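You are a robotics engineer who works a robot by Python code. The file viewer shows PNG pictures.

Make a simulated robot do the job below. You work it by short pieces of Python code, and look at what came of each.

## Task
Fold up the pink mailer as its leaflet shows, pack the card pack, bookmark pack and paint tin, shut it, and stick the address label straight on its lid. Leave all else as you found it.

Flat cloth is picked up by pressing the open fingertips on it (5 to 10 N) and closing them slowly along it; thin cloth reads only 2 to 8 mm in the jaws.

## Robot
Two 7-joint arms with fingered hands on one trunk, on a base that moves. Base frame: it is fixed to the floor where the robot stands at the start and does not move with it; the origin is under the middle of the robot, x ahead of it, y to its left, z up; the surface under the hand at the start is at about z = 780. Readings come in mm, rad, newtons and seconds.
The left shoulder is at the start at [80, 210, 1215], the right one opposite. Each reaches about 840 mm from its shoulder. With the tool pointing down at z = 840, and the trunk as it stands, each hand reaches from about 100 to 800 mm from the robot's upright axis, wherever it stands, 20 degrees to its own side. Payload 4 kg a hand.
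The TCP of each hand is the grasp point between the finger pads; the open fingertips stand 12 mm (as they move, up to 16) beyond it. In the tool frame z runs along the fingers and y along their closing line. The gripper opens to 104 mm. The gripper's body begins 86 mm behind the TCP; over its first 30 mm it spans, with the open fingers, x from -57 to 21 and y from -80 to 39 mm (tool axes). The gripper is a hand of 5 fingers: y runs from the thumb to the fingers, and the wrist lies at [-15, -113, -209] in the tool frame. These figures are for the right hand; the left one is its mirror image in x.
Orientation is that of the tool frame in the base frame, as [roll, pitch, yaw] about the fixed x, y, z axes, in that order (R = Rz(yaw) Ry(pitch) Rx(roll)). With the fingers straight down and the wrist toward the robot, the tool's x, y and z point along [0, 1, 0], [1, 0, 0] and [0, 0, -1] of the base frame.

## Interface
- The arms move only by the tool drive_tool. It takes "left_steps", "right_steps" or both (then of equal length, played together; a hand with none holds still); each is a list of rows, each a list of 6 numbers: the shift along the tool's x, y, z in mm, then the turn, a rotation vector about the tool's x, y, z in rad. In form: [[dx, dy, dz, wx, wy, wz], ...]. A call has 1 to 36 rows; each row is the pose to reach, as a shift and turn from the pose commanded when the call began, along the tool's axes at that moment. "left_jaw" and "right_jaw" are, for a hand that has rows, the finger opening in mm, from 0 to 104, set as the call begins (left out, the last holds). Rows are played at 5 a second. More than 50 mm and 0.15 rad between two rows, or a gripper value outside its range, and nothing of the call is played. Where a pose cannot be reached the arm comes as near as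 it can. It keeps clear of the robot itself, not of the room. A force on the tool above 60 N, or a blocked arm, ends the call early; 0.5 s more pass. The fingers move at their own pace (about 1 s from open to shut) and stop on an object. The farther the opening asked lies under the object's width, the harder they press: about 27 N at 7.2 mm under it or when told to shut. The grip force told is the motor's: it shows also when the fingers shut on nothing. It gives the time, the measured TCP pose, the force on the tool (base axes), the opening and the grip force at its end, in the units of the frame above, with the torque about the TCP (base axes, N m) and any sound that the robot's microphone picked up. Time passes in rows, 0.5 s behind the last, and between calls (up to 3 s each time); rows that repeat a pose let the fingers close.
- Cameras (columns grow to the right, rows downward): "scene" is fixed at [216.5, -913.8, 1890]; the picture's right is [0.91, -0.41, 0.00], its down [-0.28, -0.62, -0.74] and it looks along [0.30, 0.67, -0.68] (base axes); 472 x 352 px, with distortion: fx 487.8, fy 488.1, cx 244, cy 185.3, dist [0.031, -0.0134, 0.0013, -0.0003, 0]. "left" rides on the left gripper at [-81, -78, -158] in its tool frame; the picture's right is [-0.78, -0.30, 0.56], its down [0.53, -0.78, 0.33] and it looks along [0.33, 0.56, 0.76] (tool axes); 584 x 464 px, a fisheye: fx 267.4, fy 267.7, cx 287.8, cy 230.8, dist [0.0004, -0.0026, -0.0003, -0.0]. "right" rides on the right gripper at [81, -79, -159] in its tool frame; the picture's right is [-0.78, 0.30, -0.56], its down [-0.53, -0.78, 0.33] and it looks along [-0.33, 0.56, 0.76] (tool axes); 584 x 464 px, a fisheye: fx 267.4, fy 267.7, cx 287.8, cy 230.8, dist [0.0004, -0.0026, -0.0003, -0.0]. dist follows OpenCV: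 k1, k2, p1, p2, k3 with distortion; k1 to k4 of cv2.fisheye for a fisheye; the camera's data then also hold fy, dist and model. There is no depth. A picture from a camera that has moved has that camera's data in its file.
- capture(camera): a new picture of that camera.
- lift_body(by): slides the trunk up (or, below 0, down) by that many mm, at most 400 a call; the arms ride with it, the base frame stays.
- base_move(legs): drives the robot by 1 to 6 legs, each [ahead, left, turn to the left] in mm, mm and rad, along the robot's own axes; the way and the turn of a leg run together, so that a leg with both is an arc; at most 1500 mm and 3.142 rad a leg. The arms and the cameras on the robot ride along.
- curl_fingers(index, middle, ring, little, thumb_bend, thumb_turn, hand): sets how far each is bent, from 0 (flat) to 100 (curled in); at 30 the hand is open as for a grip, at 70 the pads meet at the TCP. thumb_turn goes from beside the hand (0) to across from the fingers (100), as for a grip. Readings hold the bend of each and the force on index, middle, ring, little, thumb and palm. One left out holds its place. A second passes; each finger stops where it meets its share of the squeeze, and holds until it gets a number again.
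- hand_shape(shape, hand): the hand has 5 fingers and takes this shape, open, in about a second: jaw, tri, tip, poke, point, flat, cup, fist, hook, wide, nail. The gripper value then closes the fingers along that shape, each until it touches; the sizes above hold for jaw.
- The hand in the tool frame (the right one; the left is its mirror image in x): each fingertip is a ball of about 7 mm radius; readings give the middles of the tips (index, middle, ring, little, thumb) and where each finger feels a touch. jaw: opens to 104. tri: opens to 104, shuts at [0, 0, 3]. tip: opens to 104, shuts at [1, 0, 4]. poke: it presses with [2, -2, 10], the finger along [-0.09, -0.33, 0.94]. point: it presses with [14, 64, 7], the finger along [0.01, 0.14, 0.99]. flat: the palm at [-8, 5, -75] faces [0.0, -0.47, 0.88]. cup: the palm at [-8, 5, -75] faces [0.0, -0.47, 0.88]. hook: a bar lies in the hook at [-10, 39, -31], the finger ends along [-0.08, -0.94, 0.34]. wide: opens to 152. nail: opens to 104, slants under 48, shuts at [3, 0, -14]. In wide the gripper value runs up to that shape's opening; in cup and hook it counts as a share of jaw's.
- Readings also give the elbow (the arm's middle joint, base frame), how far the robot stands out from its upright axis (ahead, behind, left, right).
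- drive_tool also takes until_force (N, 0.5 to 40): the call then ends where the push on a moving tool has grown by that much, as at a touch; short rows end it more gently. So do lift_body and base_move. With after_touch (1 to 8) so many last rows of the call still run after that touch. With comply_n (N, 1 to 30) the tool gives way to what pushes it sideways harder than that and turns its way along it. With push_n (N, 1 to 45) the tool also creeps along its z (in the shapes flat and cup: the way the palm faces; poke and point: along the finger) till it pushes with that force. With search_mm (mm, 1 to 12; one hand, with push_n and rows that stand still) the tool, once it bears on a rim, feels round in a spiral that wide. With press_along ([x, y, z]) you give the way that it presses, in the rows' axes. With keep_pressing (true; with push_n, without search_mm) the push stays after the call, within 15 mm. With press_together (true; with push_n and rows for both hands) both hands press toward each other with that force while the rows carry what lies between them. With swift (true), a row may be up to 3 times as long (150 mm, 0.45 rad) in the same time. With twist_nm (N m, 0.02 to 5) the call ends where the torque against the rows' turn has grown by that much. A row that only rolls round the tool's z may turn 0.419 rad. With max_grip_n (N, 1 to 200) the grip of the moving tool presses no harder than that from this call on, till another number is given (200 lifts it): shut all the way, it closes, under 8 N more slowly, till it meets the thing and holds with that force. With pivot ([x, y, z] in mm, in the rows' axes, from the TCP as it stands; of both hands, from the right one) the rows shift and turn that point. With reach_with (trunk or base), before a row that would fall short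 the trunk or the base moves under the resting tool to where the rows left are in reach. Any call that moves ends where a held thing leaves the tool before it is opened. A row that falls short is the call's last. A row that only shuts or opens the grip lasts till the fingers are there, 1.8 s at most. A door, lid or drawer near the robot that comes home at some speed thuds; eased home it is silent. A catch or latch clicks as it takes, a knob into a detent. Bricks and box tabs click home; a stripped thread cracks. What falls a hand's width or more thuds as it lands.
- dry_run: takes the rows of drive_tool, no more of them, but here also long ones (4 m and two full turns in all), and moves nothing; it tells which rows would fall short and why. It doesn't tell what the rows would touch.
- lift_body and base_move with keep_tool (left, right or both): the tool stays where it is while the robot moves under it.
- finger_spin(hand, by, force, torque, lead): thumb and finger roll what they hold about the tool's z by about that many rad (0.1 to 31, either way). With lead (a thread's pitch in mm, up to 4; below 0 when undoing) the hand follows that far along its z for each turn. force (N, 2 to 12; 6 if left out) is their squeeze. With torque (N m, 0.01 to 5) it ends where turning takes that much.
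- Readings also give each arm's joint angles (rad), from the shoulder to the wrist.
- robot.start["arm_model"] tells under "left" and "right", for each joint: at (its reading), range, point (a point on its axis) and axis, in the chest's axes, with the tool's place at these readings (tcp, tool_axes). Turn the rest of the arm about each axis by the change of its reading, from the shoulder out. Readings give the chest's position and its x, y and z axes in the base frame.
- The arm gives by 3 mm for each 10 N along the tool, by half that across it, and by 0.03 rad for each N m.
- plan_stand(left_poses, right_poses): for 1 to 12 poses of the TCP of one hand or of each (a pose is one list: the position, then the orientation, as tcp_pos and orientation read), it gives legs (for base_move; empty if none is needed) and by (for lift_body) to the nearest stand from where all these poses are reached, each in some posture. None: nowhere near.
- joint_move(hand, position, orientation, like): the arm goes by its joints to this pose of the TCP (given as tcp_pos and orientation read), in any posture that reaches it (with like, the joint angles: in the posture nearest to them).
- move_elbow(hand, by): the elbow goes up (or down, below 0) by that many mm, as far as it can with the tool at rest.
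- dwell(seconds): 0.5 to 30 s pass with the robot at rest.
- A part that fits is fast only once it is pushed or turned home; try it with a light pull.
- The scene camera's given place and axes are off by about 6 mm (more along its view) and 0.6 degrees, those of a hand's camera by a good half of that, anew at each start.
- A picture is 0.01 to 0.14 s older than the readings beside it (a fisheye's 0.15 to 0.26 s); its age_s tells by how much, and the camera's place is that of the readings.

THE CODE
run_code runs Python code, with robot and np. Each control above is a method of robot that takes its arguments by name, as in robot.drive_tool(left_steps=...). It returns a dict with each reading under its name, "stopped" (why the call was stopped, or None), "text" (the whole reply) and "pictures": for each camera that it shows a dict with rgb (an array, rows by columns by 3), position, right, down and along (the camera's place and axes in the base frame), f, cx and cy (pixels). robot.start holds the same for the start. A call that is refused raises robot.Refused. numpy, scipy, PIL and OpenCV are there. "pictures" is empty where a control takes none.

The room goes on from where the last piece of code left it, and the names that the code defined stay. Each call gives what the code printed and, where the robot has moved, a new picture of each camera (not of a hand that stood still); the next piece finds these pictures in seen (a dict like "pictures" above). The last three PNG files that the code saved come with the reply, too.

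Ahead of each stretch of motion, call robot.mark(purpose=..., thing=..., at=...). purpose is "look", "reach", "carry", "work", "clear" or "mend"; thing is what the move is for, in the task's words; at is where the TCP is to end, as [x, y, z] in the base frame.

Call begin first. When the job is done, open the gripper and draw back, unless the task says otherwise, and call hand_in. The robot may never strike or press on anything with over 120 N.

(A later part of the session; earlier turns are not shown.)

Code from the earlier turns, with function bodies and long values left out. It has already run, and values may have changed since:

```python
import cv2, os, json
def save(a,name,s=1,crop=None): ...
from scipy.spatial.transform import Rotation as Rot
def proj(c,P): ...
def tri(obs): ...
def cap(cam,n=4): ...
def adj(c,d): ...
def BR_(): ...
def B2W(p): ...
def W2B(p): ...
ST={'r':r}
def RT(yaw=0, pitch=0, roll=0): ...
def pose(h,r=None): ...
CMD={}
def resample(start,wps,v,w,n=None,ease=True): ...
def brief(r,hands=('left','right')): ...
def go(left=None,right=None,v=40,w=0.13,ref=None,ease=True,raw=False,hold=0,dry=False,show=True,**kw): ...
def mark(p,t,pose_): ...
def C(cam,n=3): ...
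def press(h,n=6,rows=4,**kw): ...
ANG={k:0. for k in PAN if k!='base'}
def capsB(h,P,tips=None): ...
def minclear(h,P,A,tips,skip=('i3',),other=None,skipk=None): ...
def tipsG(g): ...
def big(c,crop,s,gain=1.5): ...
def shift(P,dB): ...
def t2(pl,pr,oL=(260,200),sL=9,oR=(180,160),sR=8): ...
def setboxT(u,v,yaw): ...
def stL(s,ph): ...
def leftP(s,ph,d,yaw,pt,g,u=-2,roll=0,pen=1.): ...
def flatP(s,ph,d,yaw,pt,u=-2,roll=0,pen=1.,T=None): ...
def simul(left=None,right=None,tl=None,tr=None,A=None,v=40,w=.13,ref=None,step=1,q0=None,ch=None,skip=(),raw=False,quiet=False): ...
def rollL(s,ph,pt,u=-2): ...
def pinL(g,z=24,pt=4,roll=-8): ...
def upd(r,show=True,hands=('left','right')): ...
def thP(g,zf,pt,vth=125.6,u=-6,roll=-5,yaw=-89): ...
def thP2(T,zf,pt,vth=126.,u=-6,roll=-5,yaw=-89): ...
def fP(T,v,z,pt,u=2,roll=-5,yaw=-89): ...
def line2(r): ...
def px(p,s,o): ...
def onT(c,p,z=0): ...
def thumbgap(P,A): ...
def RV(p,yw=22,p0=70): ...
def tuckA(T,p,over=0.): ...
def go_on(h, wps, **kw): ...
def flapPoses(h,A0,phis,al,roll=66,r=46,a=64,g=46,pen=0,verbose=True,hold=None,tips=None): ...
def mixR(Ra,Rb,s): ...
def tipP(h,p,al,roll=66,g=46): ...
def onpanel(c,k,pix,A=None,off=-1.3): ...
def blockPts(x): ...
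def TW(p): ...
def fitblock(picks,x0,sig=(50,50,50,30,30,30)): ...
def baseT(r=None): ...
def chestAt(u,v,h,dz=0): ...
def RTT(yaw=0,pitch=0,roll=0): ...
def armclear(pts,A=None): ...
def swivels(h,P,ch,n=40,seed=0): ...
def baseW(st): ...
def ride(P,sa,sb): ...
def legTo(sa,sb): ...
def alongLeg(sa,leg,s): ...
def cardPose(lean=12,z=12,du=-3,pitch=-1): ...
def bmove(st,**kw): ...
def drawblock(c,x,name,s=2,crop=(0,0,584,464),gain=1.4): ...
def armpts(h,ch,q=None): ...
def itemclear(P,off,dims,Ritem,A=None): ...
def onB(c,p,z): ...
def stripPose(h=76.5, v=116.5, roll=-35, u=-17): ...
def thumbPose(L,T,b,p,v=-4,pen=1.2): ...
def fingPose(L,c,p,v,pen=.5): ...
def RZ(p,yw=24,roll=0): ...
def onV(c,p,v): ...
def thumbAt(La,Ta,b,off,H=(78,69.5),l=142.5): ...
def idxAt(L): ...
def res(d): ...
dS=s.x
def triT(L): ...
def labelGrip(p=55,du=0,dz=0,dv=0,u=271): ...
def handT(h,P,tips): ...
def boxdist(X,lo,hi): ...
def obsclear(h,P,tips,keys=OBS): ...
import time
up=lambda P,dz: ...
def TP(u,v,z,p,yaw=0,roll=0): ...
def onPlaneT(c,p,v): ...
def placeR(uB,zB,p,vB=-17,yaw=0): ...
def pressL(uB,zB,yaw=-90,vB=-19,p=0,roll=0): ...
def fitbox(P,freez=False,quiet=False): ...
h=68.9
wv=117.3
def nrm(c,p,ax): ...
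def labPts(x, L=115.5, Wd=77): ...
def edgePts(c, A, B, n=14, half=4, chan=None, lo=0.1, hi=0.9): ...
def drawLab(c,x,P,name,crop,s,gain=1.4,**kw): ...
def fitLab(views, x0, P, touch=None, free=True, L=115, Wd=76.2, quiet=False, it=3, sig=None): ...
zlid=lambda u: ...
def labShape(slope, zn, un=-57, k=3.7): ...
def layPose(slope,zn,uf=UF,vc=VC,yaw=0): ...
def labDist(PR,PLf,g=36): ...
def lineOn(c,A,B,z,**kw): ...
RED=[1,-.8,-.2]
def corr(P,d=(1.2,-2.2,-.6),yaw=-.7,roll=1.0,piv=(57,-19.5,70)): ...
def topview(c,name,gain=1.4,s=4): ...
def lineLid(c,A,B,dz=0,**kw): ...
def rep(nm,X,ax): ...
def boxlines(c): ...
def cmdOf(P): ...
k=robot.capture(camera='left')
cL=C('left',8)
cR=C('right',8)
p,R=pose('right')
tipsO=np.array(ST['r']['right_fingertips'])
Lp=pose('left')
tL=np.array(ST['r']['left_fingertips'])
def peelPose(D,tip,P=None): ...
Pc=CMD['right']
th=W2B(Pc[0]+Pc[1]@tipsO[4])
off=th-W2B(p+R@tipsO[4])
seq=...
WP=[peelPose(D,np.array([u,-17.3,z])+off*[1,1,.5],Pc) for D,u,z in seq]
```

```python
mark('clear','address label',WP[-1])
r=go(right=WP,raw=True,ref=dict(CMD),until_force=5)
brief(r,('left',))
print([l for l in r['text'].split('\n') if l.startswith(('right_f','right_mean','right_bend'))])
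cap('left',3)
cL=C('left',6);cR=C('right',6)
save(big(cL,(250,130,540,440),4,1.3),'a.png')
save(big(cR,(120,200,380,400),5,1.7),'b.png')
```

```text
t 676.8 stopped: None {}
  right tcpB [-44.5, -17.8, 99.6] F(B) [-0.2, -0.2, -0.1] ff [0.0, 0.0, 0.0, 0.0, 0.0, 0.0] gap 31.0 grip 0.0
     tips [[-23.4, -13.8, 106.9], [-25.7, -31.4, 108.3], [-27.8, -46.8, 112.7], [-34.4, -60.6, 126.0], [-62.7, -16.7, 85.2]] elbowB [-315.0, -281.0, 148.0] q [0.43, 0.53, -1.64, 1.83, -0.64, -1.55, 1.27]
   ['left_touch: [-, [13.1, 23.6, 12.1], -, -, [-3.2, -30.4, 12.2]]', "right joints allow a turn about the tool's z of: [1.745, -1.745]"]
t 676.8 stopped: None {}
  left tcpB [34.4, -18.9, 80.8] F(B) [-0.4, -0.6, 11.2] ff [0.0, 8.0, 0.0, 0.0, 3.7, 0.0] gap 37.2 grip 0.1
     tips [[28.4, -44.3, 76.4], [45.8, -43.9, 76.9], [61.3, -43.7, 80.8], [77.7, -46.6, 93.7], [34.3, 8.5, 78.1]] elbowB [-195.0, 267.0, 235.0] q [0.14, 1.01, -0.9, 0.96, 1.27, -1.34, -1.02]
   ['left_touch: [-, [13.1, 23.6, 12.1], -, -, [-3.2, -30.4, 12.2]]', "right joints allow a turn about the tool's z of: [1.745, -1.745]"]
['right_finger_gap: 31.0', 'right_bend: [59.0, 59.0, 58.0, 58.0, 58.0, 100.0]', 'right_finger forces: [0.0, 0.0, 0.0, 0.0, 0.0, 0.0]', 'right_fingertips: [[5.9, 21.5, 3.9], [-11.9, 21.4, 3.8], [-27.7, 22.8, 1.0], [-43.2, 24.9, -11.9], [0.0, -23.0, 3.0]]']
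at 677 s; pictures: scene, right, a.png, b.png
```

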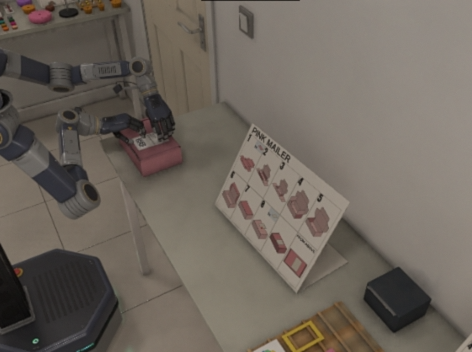

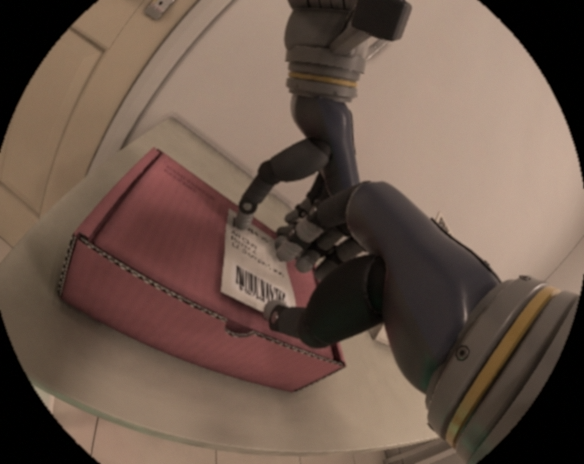

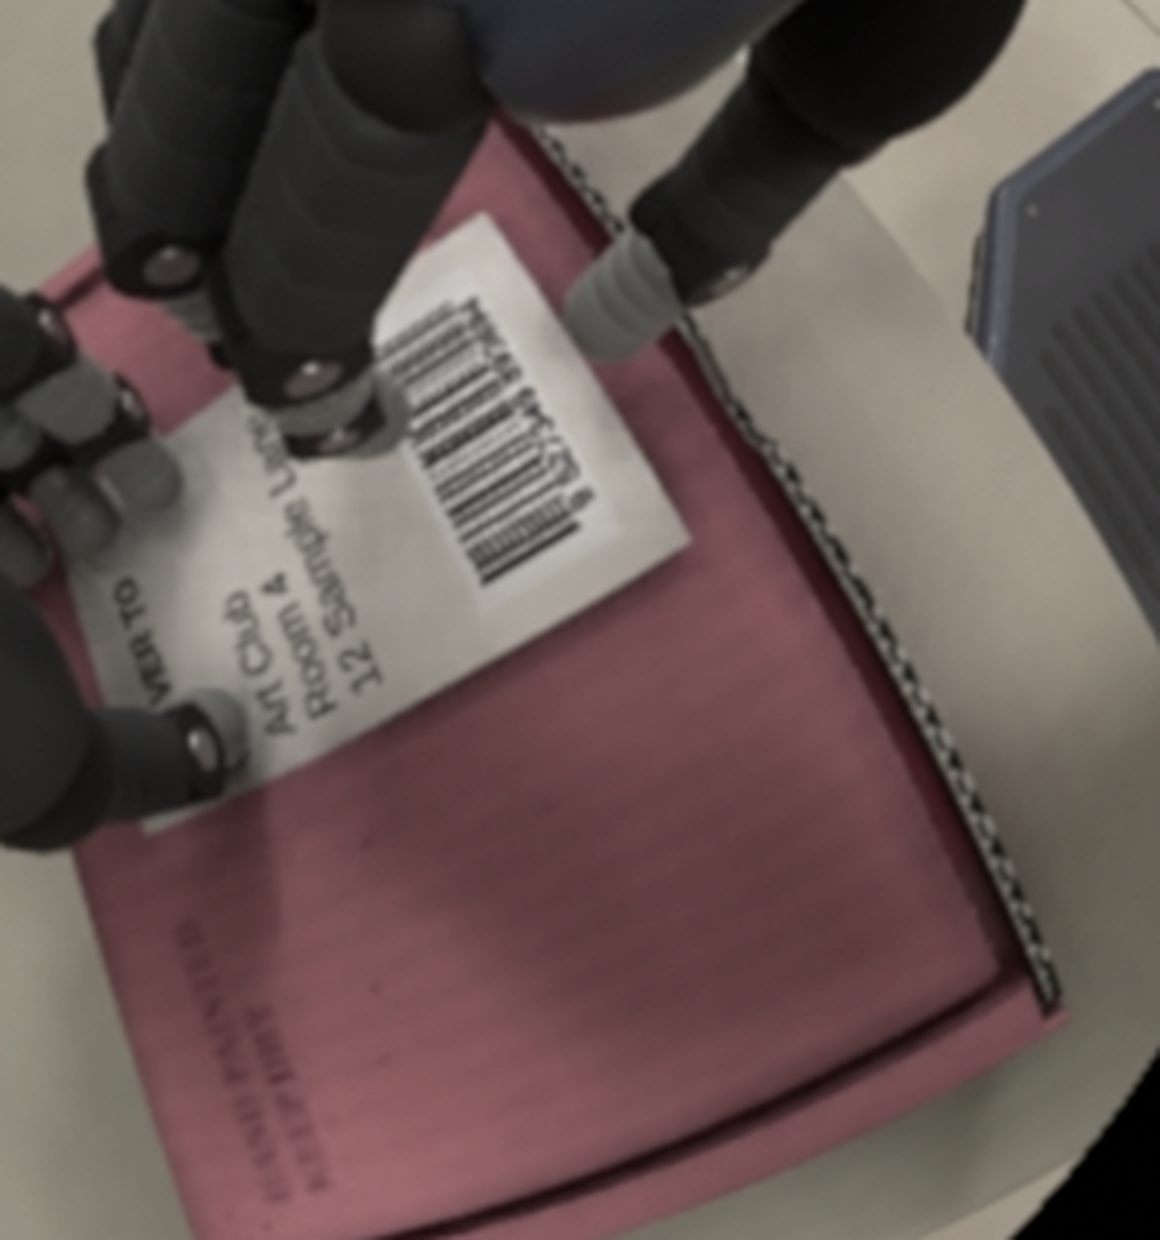

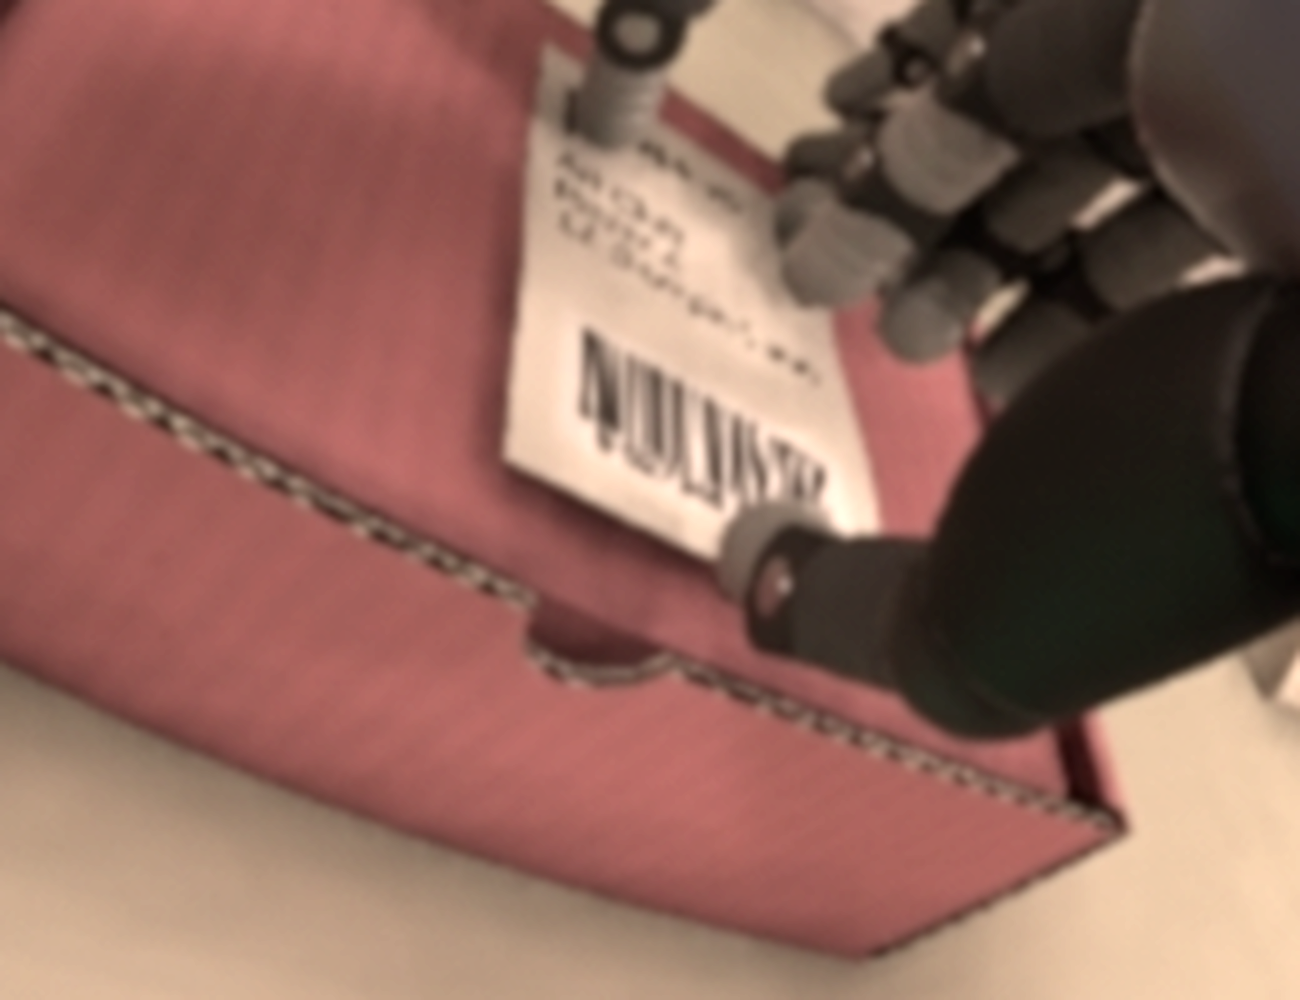

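```python
print('near-left',t2((692,541),(503,460),(250,130),4,(120,200),5),'far-left',t2((147,835),(545,42),(250,130),4,(120,200),5))
print('near-right on z72',onB(cL,px((485,210),4,(250,130)),72))
topview(cL,'a.png')
rep('left wall',lineOn(cL,(-70,wv+1,h),(70,wv+1,h),h,n=12,half=4,chan=RED),1)
rep('lab left',lineLid(cL,(58,19),(25,19),n=8,half=3),1)
tL=np.array(ST['r']['left_fingertips']);print(tL)
```

```text
near-left (array([-54.2,  18.1,  68.3]), [array([-0.1, -0.5]), array([-0.4, -0.3])]) far-left (array([59.6, 19. , 68.8]), [array([0.2, 0.3]), array([0.2, 0.1])])
near-right on z72 [-54.33282653 -56.36255502  72.        ]
left wall yaw 0.08 at [ -0.  117.7] sd 0.09
lab left yaw -2.83 at [41.6 18.4] sd 0.66
[[ -6.2  25.3   4.4]
 [ 11.2  25.    4. ]
 [ 26.7  25.    0.2]
 [ 43.1  28.  -12.6]
 [  0.1 -27.5   2.6]]
at 677 s; pictures: a.png
```

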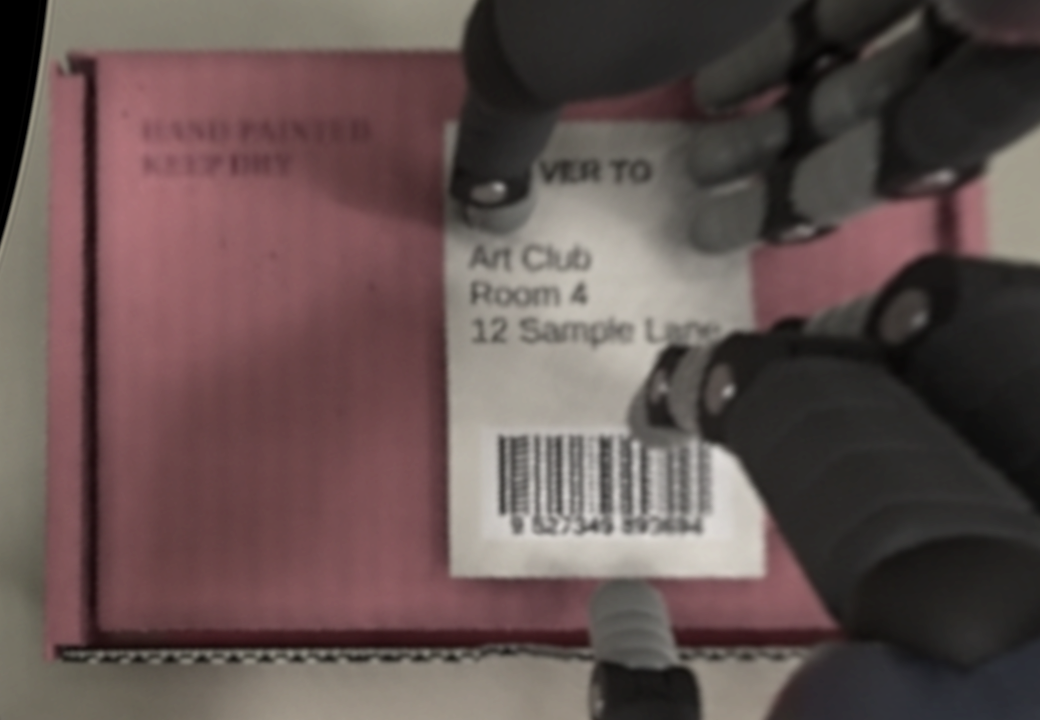

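```python
P0=CMD['right']
WRw=[shift(P0,(-16,-3,18)),shift(P0,(-52,-80,45))]
S=resample(P0,WRw,28,.1)
for a in S: print(W2B(a[0]).round(1),minclear('right',a,ANG,tipsG(30),other=capsB('left',pose('left'),tL)))
d=go(right=S,raw=True,ref=dict(CMD),dry=True)
assert 'every row' in d['text']
mark('clear','address label',S[-1])
r=go(right=S,raw=True,ref=dict(CMD),show=False);print(r['stopped'],W2B(pose('right')[0]).round(1),r['right_finger forces'])
def dab(u,v=-19.2,jaw=None,n=13,lift=11,F0=None):
    # hop to the next spot and press there
    p_,R_=pose('left');F=ST['r']['left_contact_force'][2]
    ref=(p_-[0,0,.3*F+.7],R_);b=W2B(p_)
    Rl=RT(-90,0,0);zc=zlid(u)+12.8
    top=max(b[2],zc)+lift
    W=[(B2W((b[0],b[1],b[2]+lift*.6)),Rl),(B2W((b[0]*.8+u*.2,v,top)),Rl),(B2W((b[0]*.2+u*.8,v,top)),Rl),(B2W((u,v,zc+lift*.6)),Rl),(B2W((u,v,zc+2)),Rl)]
    for P in W: assert minclear('left',shift(P,(0,0,60)),ANG,tL,other=capsB('right',shift(pose('right'),(0,0,60)),tipsG(30)))[0]>12
    mark('work','address label',(B2W((u,v,zc)),Rl))
    kw={} if jaw is None else {'left_jaw':jaw}
    r=go(left=W,raw=True,ref={'left':ref},show=False,**kw);print('hop',r['stopped'],W2B(pose('left')[0]).round(1),r['left_finger forces'])
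    if r['stopped']: return r
    r=press('left',n,rows=6);return r
r=dab(-1)
cL=C('left',4);cR=C('right',4);topview(cL,'a.png')
```

```text
[-51.9 -19.5 108.4] (17, 'L:t3')
[-64.4 -29.6 121. ] (28, 'hand')
[-73.5 -49.2 127.8] (37, 'hand')
[-82.7 -68.8 134.7] (50, 'F:t3')
[-91.8 -88.3 141.6] (60, 'F:t3')
[-96.4 -98.1 145. ] (65, 'F:t3')
6 rows: every row is in reach
right fingertips at the last pose, as now bent (base frame): [[414.0, 420.0, 932.0], [414.0, 403.0, 934.0], [413.0, 386.0, 938.0], [408.0, 372.0, 952.0], [375.0, 412.0, 911.0]]
None [-98.2 -97.5 146. ] [0.1, 0.0, 0.0, 0.0, 0.0, 0.0]
hop None [ -2.1 -18.6  81.1] [0.0, 1.2, 0.0, 0.0, 0.0, 0.0]
t 681.5 stopped: None {}
  left tcpB [-2.7, -19.1, 78.9] F(B) [-2.5, 0.2, 12.8] ff [0.2, 6.7, 0.0, 0.1, 6.0, 0.1] gap 38.5 grip 0.1
     tips [[-8.9, -41.5, 75.6], [9.0, -43.7, 75.7], [24.0, -44.1, 78.8], [40.4, -47.1, 91.6], [-2.3, 7.7, 76.9]] elbowB [-212.0, 280.0, 216.0] q [0.2, 0.92, -0.92, 1.14, 1.22, -1.37, -0.93]
   ['left_touch: [-, [13.5, 21.9, 10.4], -, -, [-4.2, -30.4, 10.5]]', "left joints allow a turn about the tool's z of: [1.047, -1.92]"]
at 682 s; pictures: scene, right, left, a.png
```

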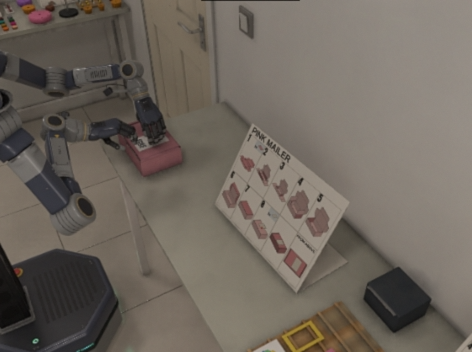

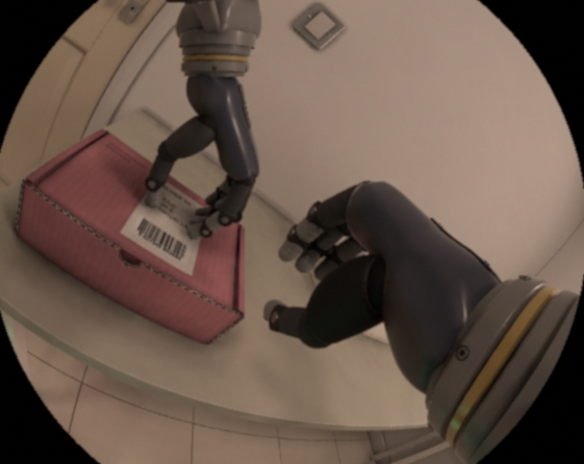

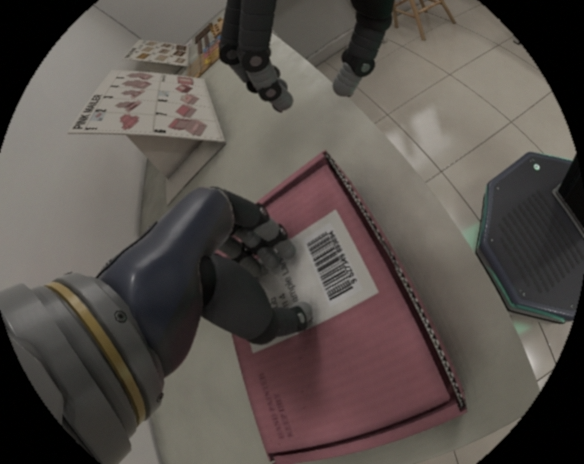

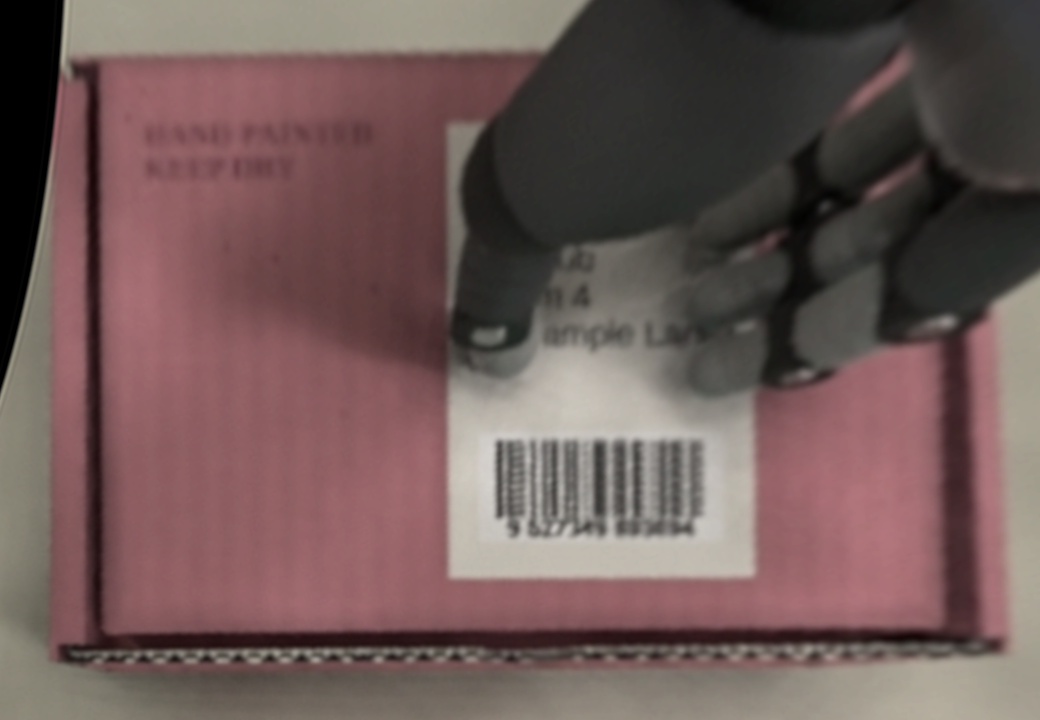

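```python
r=dab(-41)
if not r['stopped']:
    r=dab(-38,v=-20.5,jaw=4,n=10,lift=12)
cL=C('left',4);cR=C('right',4);topview(cL,'a.png')
save(big(cR,(90,160,260,300),7,1.5),'b.png')
```

```text
hop None [-40.8 -20.   79.6] [0.0, 1.6, 0.0, 0.0, 0.0, 0.1]
t 684.4 stopped: None {}
  left tcpB [-39.2, -19.1, 79.3] F(B) [-0.4, 0.0, 13.9] ff [0.0, 4.1, 0.0, 0.0, 9.5, 0.0] gap 34.7 grip 0.0
     tips [[-45.3, -43.9, 75.3], [-28.3, -44.0, 75.2], [-12.5, -44.1, 79.0], [3.9, -47.2, 91.8], [-39.4, 5.5, 75.8]] elbowB [-236.0, 289.0, 198.0] q [0.26, 0.84, -0.95, 1.33, 1.15, -1.4, -0.84]
   ['left_touch: [-, [14.0, 23.4, 11.0], -, -, [-3.5, -29.1, 12.1]]', "left joints allow a turn about the tool's z of: [2.094, -1.745]"]
hop None [-39.1 -19.7  79. ] [0.2, 0.1, 0.0, 0.0, 1.4, 0.0]
t 687.3 stopped: None {}
  left tcpB [-39.2, -21.1, 78.9] F(B) [-0.9, -0.2, 8.9] ff [0.0, 1.3, 0.0, 0.1, 8.2, 0.1] gap 3.7 grip 0.0
     tips [[-44.8, -29.8, 74.8], [-28.8, -29.5, 75.5], [-13.0, -30.2, 78.4], [4.0, -33.4, 90.6], [-39.7, -12.2, 74.6]] elbowB [-233.0, 286.0, 199.0] q [0.25, 0.83, -0.94, 1.32, 1.15, -1.4, -0.84]
   ['left_touch: [-, [12.8, 4.9, 11.0], -, -, [-3.2, -12.9, 11.7]]', "left joints allow a turn about the tool's z of: [2.094, -1.745]"]
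at 687 s; pictures: scene, left, a.png, b.png
```

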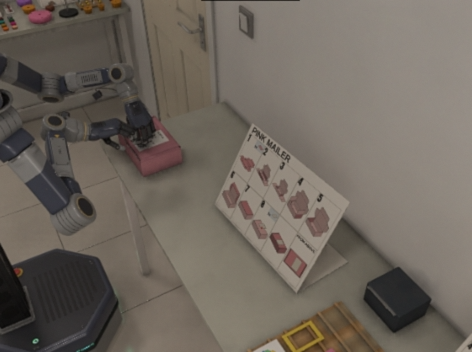

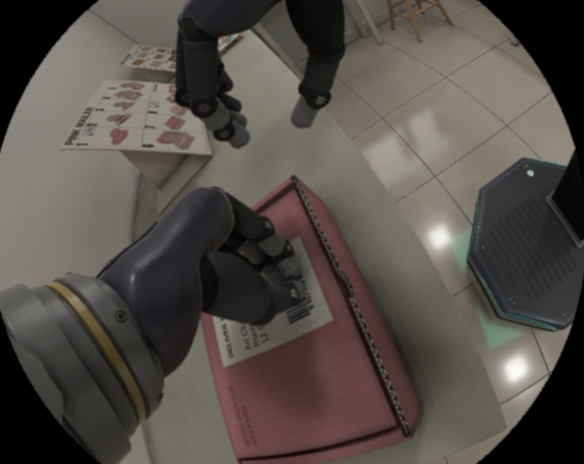

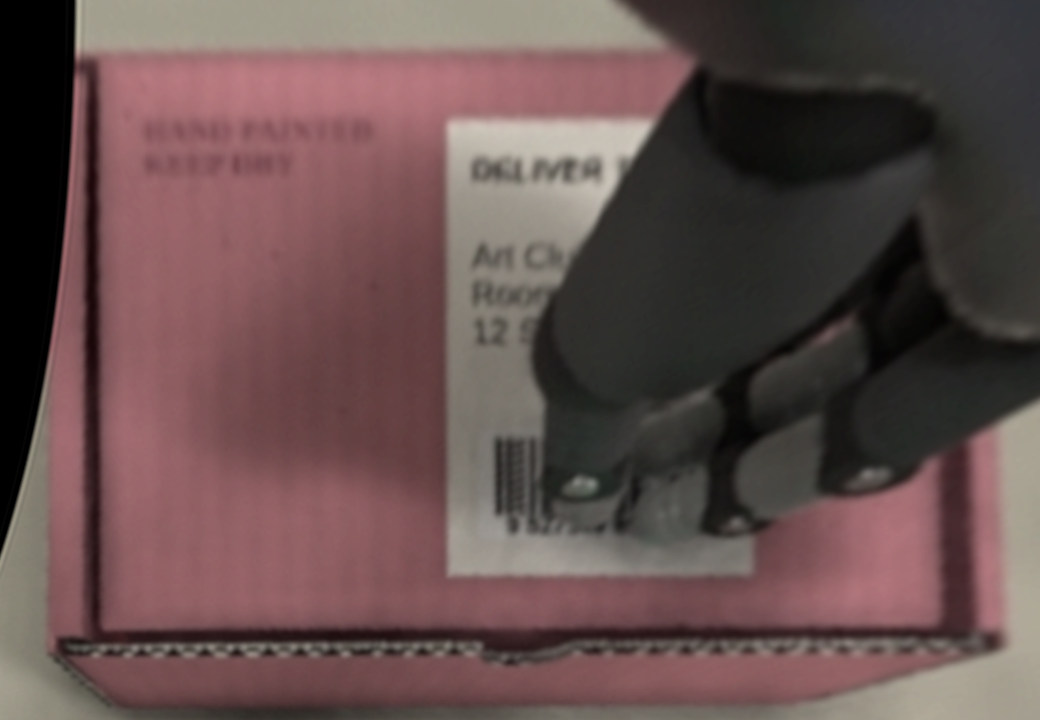

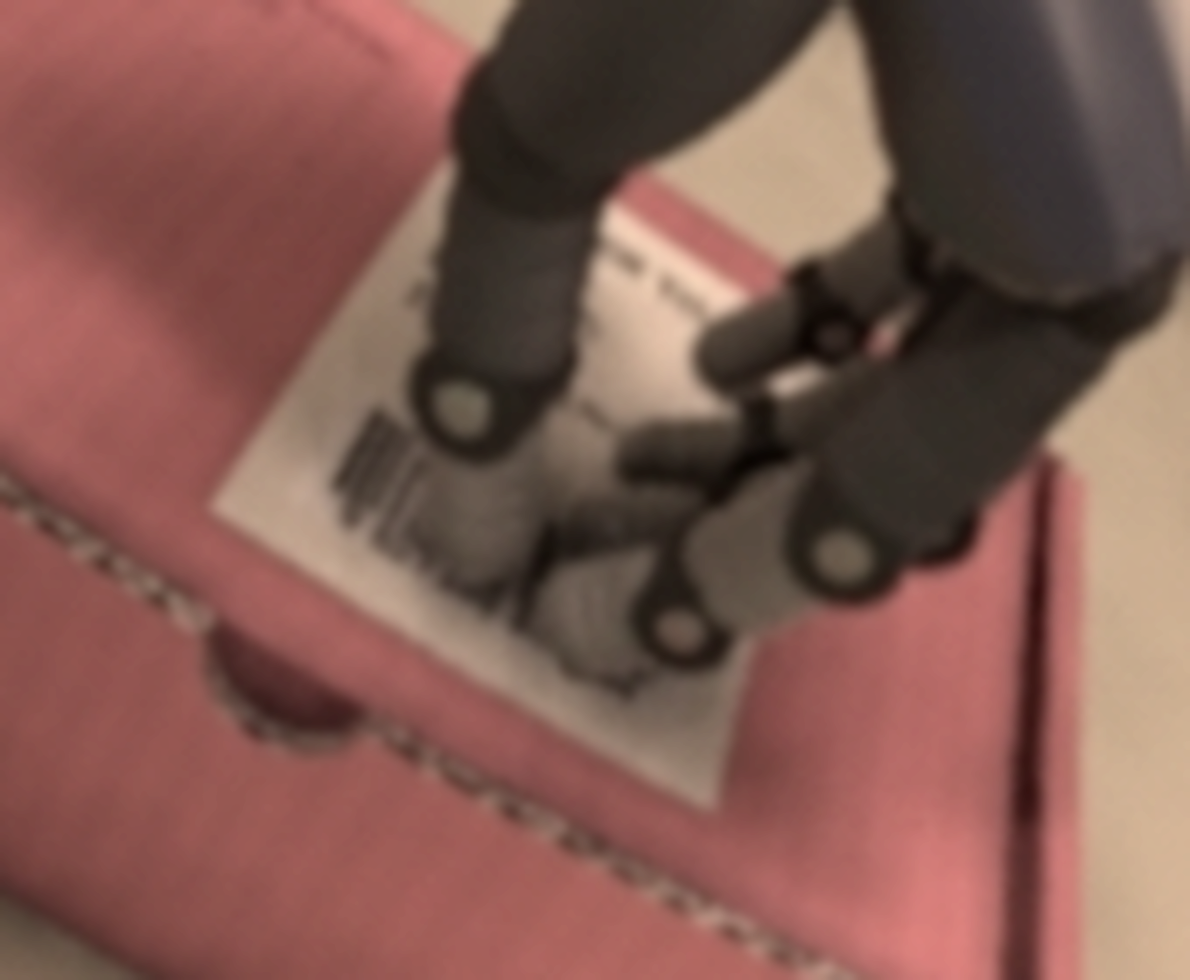

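```python
r=dab(6,v=-30,n=10,lift=12)
if not r['stopped']:
    r=dab(42,v=-30,n=10,lift=12)
```

```text
hop None [  6.5 -29.   80.8] [0.0, 0.0, 0.0, 0.1, 0.2, 0.0]
t 690.1 stopped: None {}
  left tcpB [6.8, -28.5, 80.5] F(B) [-0.9, 0.2, 9.5] ff [0.1, 0.6, 0.0, 0.1, 8.6, 0.0] gap 4.8 grip 0.1
     tips [[1.2, -37.3, 76.4], [18.2, -38.0, 75.7], [33.0, -37.7, 80.1], [50.0, -40.9, 92.3], [7.0, -18.4, 77.0]] elbowB [-209.0, 269.0, 221.0] q [0.15, 0.94, -0.88, 1.09, 1.2, -1.36, -0.94]
   ['left_touch: [-, [12.9, 5.5, 11.8], -, -, [-3.2, -13.3, 11.7]]', "left joints allow a turn about the tool's z of: [1.047, -1.92]"]
hop None [ 41.4 -31.2  82.6] [0.0, 0.0, 0.0, 0.1, 1.6, 0.1]
t 692.8 stopped: None {}
  left tcpB [41.9, -31.0, 82.2] F(B) [0.4, 1.6, 10.4] ff [0.0, 0.8, 0.0, 0.1, 9.3, 0.0] gap 4.8 grip 0.0
     tips [[36.3, -39.8, 78.1], [53.3, -40.5, 77.4], [68.1, -40.1, 81.8], [85.1, -43.3, 94.1], [42.0, -20.9, 78.7]] elbowB [-189.0, 252.0, 241.0] q [0.07, 1.03, -0.83, 0.88, 1.24, -1.35, -1.05]
   ['left_touch: [-, [12.1, 5.6, 11.0], -, -, [-4.0, -13.2, 12.1]]', "left joints allow a turn about the tool's z of: [0.524, -2.967]"]
at 693 s; pictures: scene, left
```

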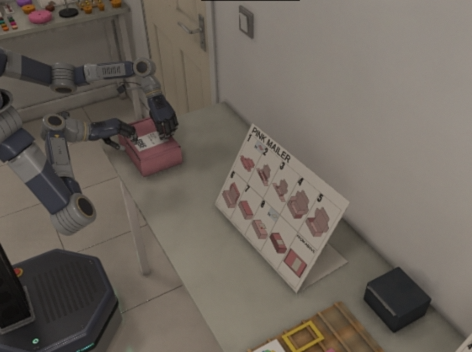

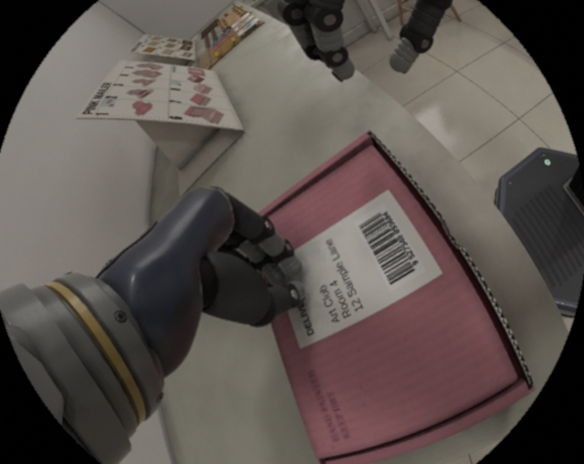

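```python
p_,R_=pose('left');ref=(p_-[0,0,3.8],R_);b=W2B(p_);Rl=RT(-90,0,0)
Lend=(B2W((48,25,215)),Rl);Rend=shift(CMD['right'],(-12,-40,45))
mark('clear','address label',Lend)
r=go(left=[(B2W(b+[0,0,5]),Rl),(B2W(b+[0,0,18]),Rl)],raw=True,ref={'left':ref},show=False)
d=go([Lend],[Rend],v=30,ref=dict(CMD),dry=True)
assert 'every row' in d['text']
r=go([Lend],[Rend],v=30,ref=dict(CMD),left_jaw=70,right_jaw=70)
cL=C('left',8);cR=C('right',8);cSc=adj(cap('scene',8),dS)
topview(cL,'a.png',gain=1.5)
save(big(cR,(90,130,290,330),6,1.5),'b.png')
save(big(cSc,(0,0,472,352),3,1.4),'c.png')
```

```text
6 rows: every row is in reach
left fingertips at the last pose, as now bent (base frame): [[519.0, 541.0, 989.0], [536.0, 543.0, 989.0], [552.0, 544.0, 993.0], [568.0, 544.0, 1005.0], [523.0, 561.0, 990.0]]
right fingertips at the last pose, as now bent (base frame): [[406.0, 378.0, 977.0], [406.0, 362.0, 979.0], [405.0, 345.0, 983.0], [400.0, 331.0, 997.0], [367.0, 371.0, 956.0]]
t 695.4 stopped: None {}
  left tcpB [45.5, 25.1, 213.6] F(B) [0.6, -0.8, 0.1] ff [0.0, 0.1, 0.1, 0.0, 0.1, 0.0] gap 69.4 grip 0.1
     tips [[39.3, -16.3, 209.0], [56.7, -17.3, 209.4], [72.1, -17.1, 213.5], [87.6, -19.2, 226.4], [45.7, 67.9, 210.6]] elbowB [-169.0, 283.0, 290.0] q [0.19, 1.22, -0.75, 1.02, 1.33, -1.62, -0.92]
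  right tcpB [-110.6, -138.6, 189.5] F(B) [-0.4, -0.3, 0.4] ff [0.0, 0.2, 0.0, 0.0, 0.0, 0.0] gap 68.3 grip 0.0
     tips [[-71.3, -136.5, 207.3], [-73.7, -152.2, 208.4], [-76.5, -168.6, 213.7], [-86.3, -181.2, 225.5], [-146.1, -136.5, 164.4]] elbowB [-355.0, -390.0, 193.0] q [1.05, 0.75, -2.01, 2.41, -0.48, -1.66, 1.14]
   ["left joints allow a turn about the tool's z of: [0.873, -3.316]", "right joints allow a turn about the tool's z of: [0.698, -1.047]"]
at 695 s; pictures: scene, right, left, a.png, b.png, c.png
```

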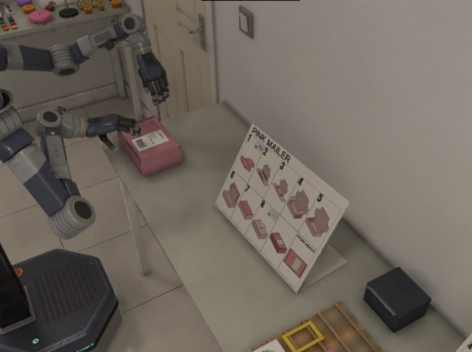

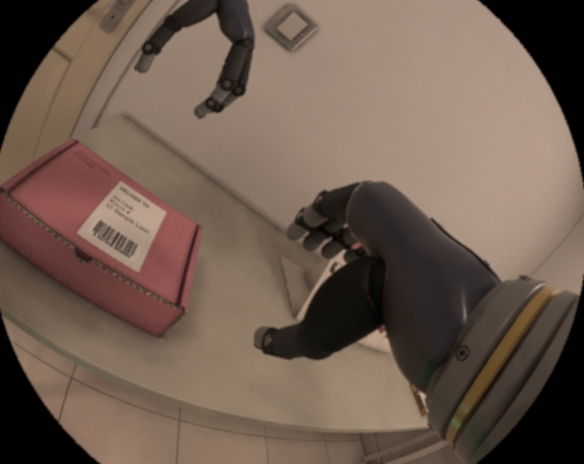

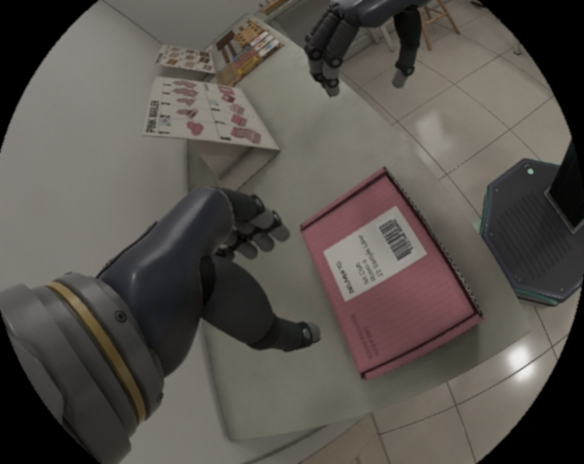

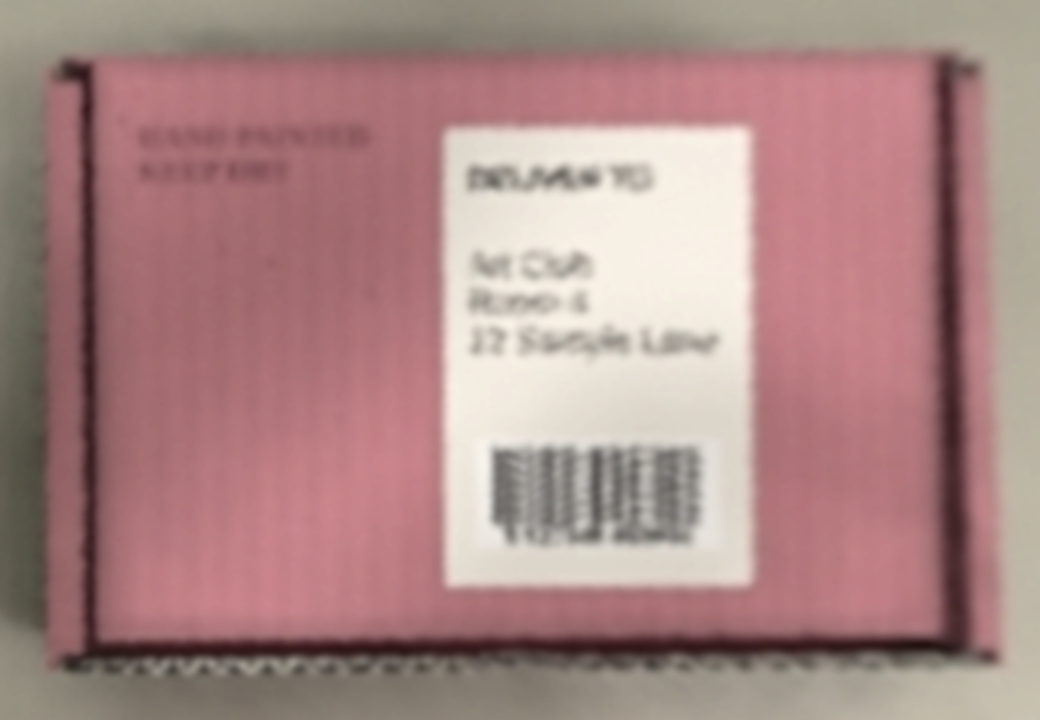

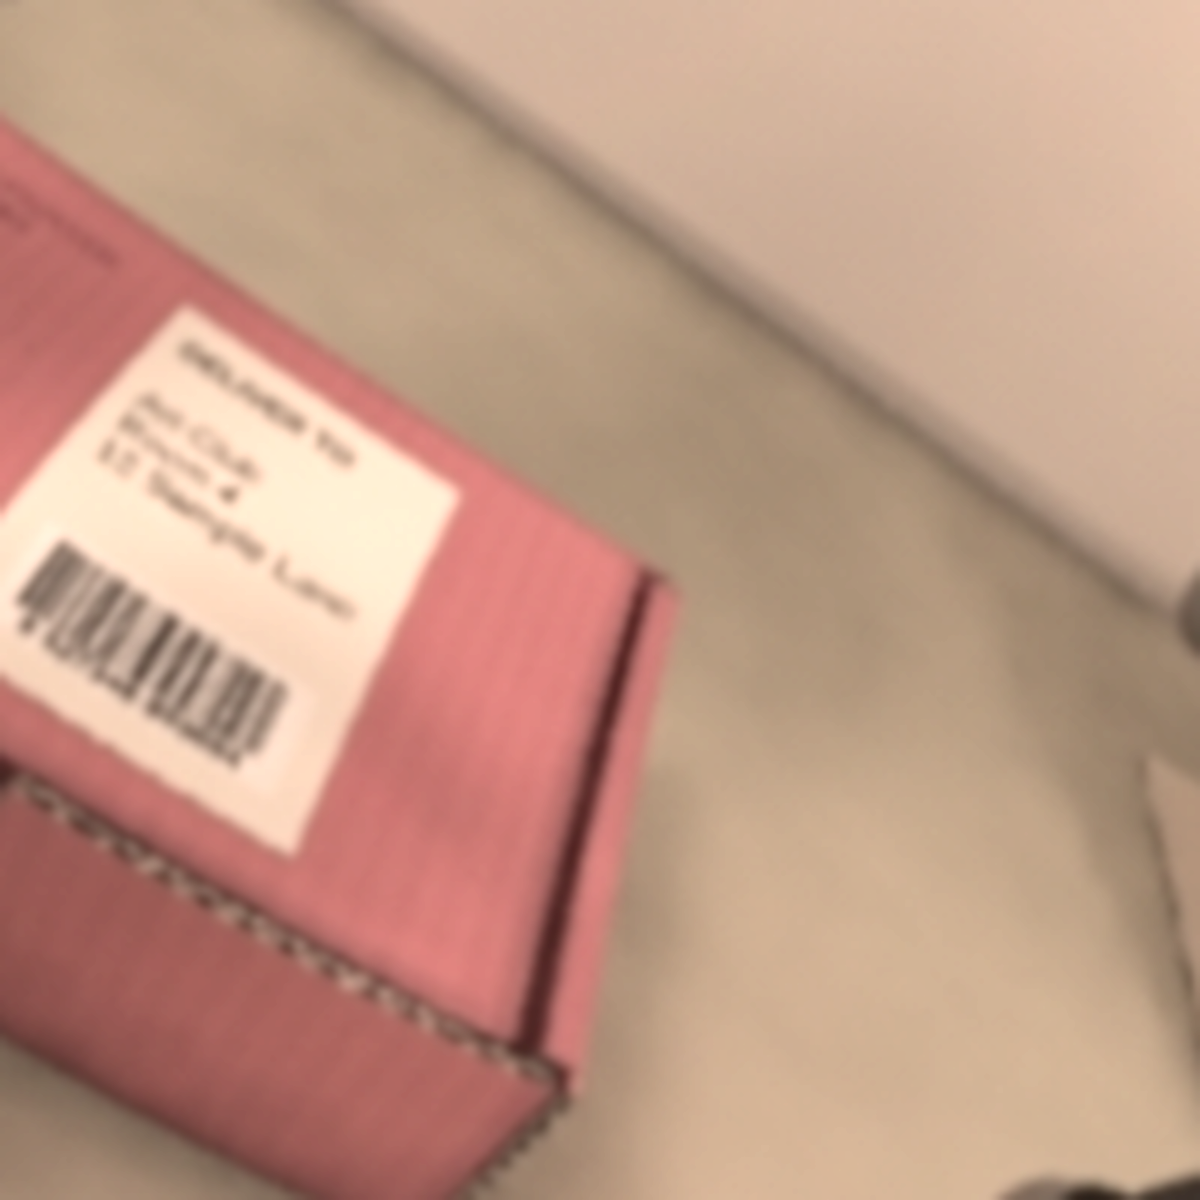

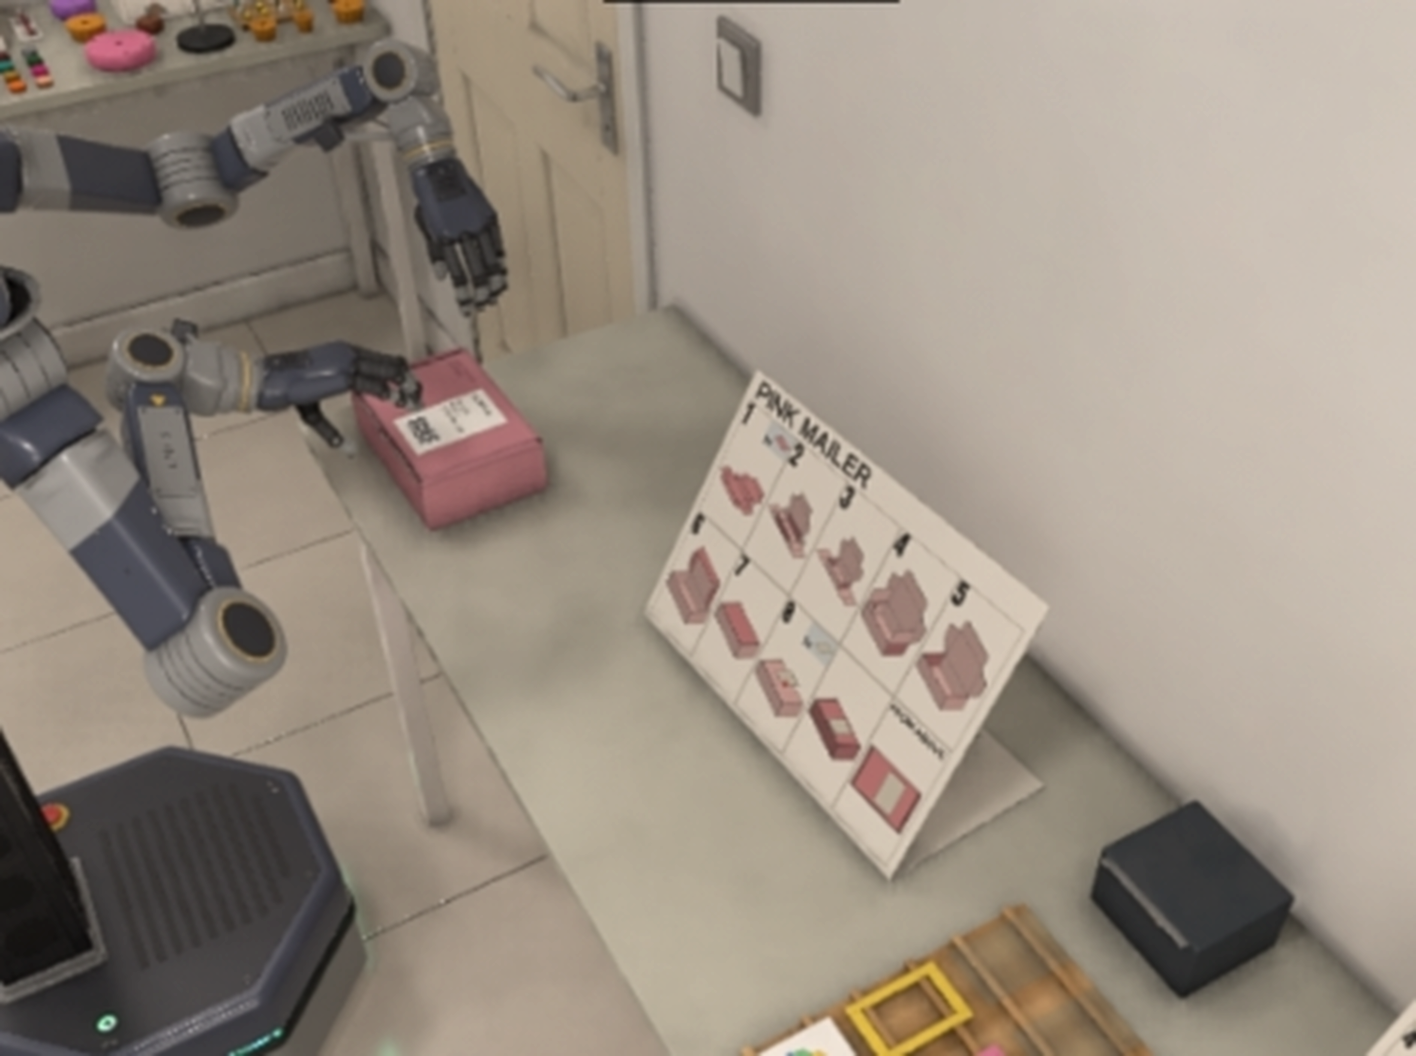

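```python
for nm,c in (('L',cL),('R',cR)):
    print(nm)
    rep(' lab left',lineLid(c,(52,18.8),(-50,18.8),n=14,half=3),1)
    rep(' lab right',lineLid(c,(52,-57.8),(-50,-57.8),n=14,half=3),1)
    rep(' lab far',lineLid(c,(58.8,13),(58.8,-52),n=12,half=3),0)
    rep(' lab near',lineLid(c,(-55.5,13),(-55.5,-52),n=12,half=3),0)
    rep(' back',lineOn(c,(76.5,-95,69.5),(76.5,95,69.5),69.5,n=14,half=3,chan=RED),0)
rep('left wall',lineOn(cL,(-68,wv,h),(68,wv,h),h,n=12,half=3,chan=RED),1)
rep('right wall',lineOn(cL,(-68,-wv,h),(68,-wv,h),h,n=12,half=3,chan=RED),1)
def corner(c,X):
    g=cv2.cvtColor(c['rgb'],cv2.COLOR_RGB2GRAY);u=np.float32([[proj(c,B2W(X))]]);return cv2.cornerSubPix(g,u,(4,4),(-1,-1),(3,30,.01))[0,0]
for u,v in ((58.8,18.8),(58.8,-57.8),(-55.5,-57.8),(-55.5,18.8)):
    X,e=tri([(c,*corner(c,(u,v,zlid(u)))) for c in (cL,cR)]);print(W2B(X).round(1),'lid',round(zlid(u),1))
a=robot.start['pictures']['scene']['rgb'];b=cSc['rgb']
save(np.hstack([a,b]),'a.png',2)
print(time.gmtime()[3:6])
```

```text
L
 lab left yaw 0.25 at [ 1.  19.1] sd 0.07
 lab right yaw 0.30 at [  1.  -57.8] sd 0.07
 lab far yaw 0.08 at [ 58.2 -19.4] sd 0.08
 lab near yaw 0.07 at [-56.5 -19.5] sd 0.04
 back yaw 0.30 at [76.8 -0.1] sd 0.13
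R
 lab left yaw 0.17 at [ 1.1 19.6] sd 0.04
 lab right yaw 0.23 at [  0.9 -57.4] sd 0.08
 lab far yaw 0.20 at [ 60.4 -19.5] sd 0.08
 lab near yaw 0.03 at [-54.8 -19.5] sd 0.12
 back yaw 0.56 at [77.6  0. ] sd 0.08
left wall yaw 0.23 at [-1.000e-01  1.185e+02] sd 0.05
right wall yaw 0.36 at [-1.000e-01 -1.169e+02] sd 0.17
[57.2 19.2 71. ] lid 69.4
[ 58.1 -56.7  70.7] lid 69.4
[-55.9 -57.2  66.9] lid 65.4
[-56.4  18.8  67.2] lid 65.4
(8, 26, 51)
at 695 s; pictures: a.png
```

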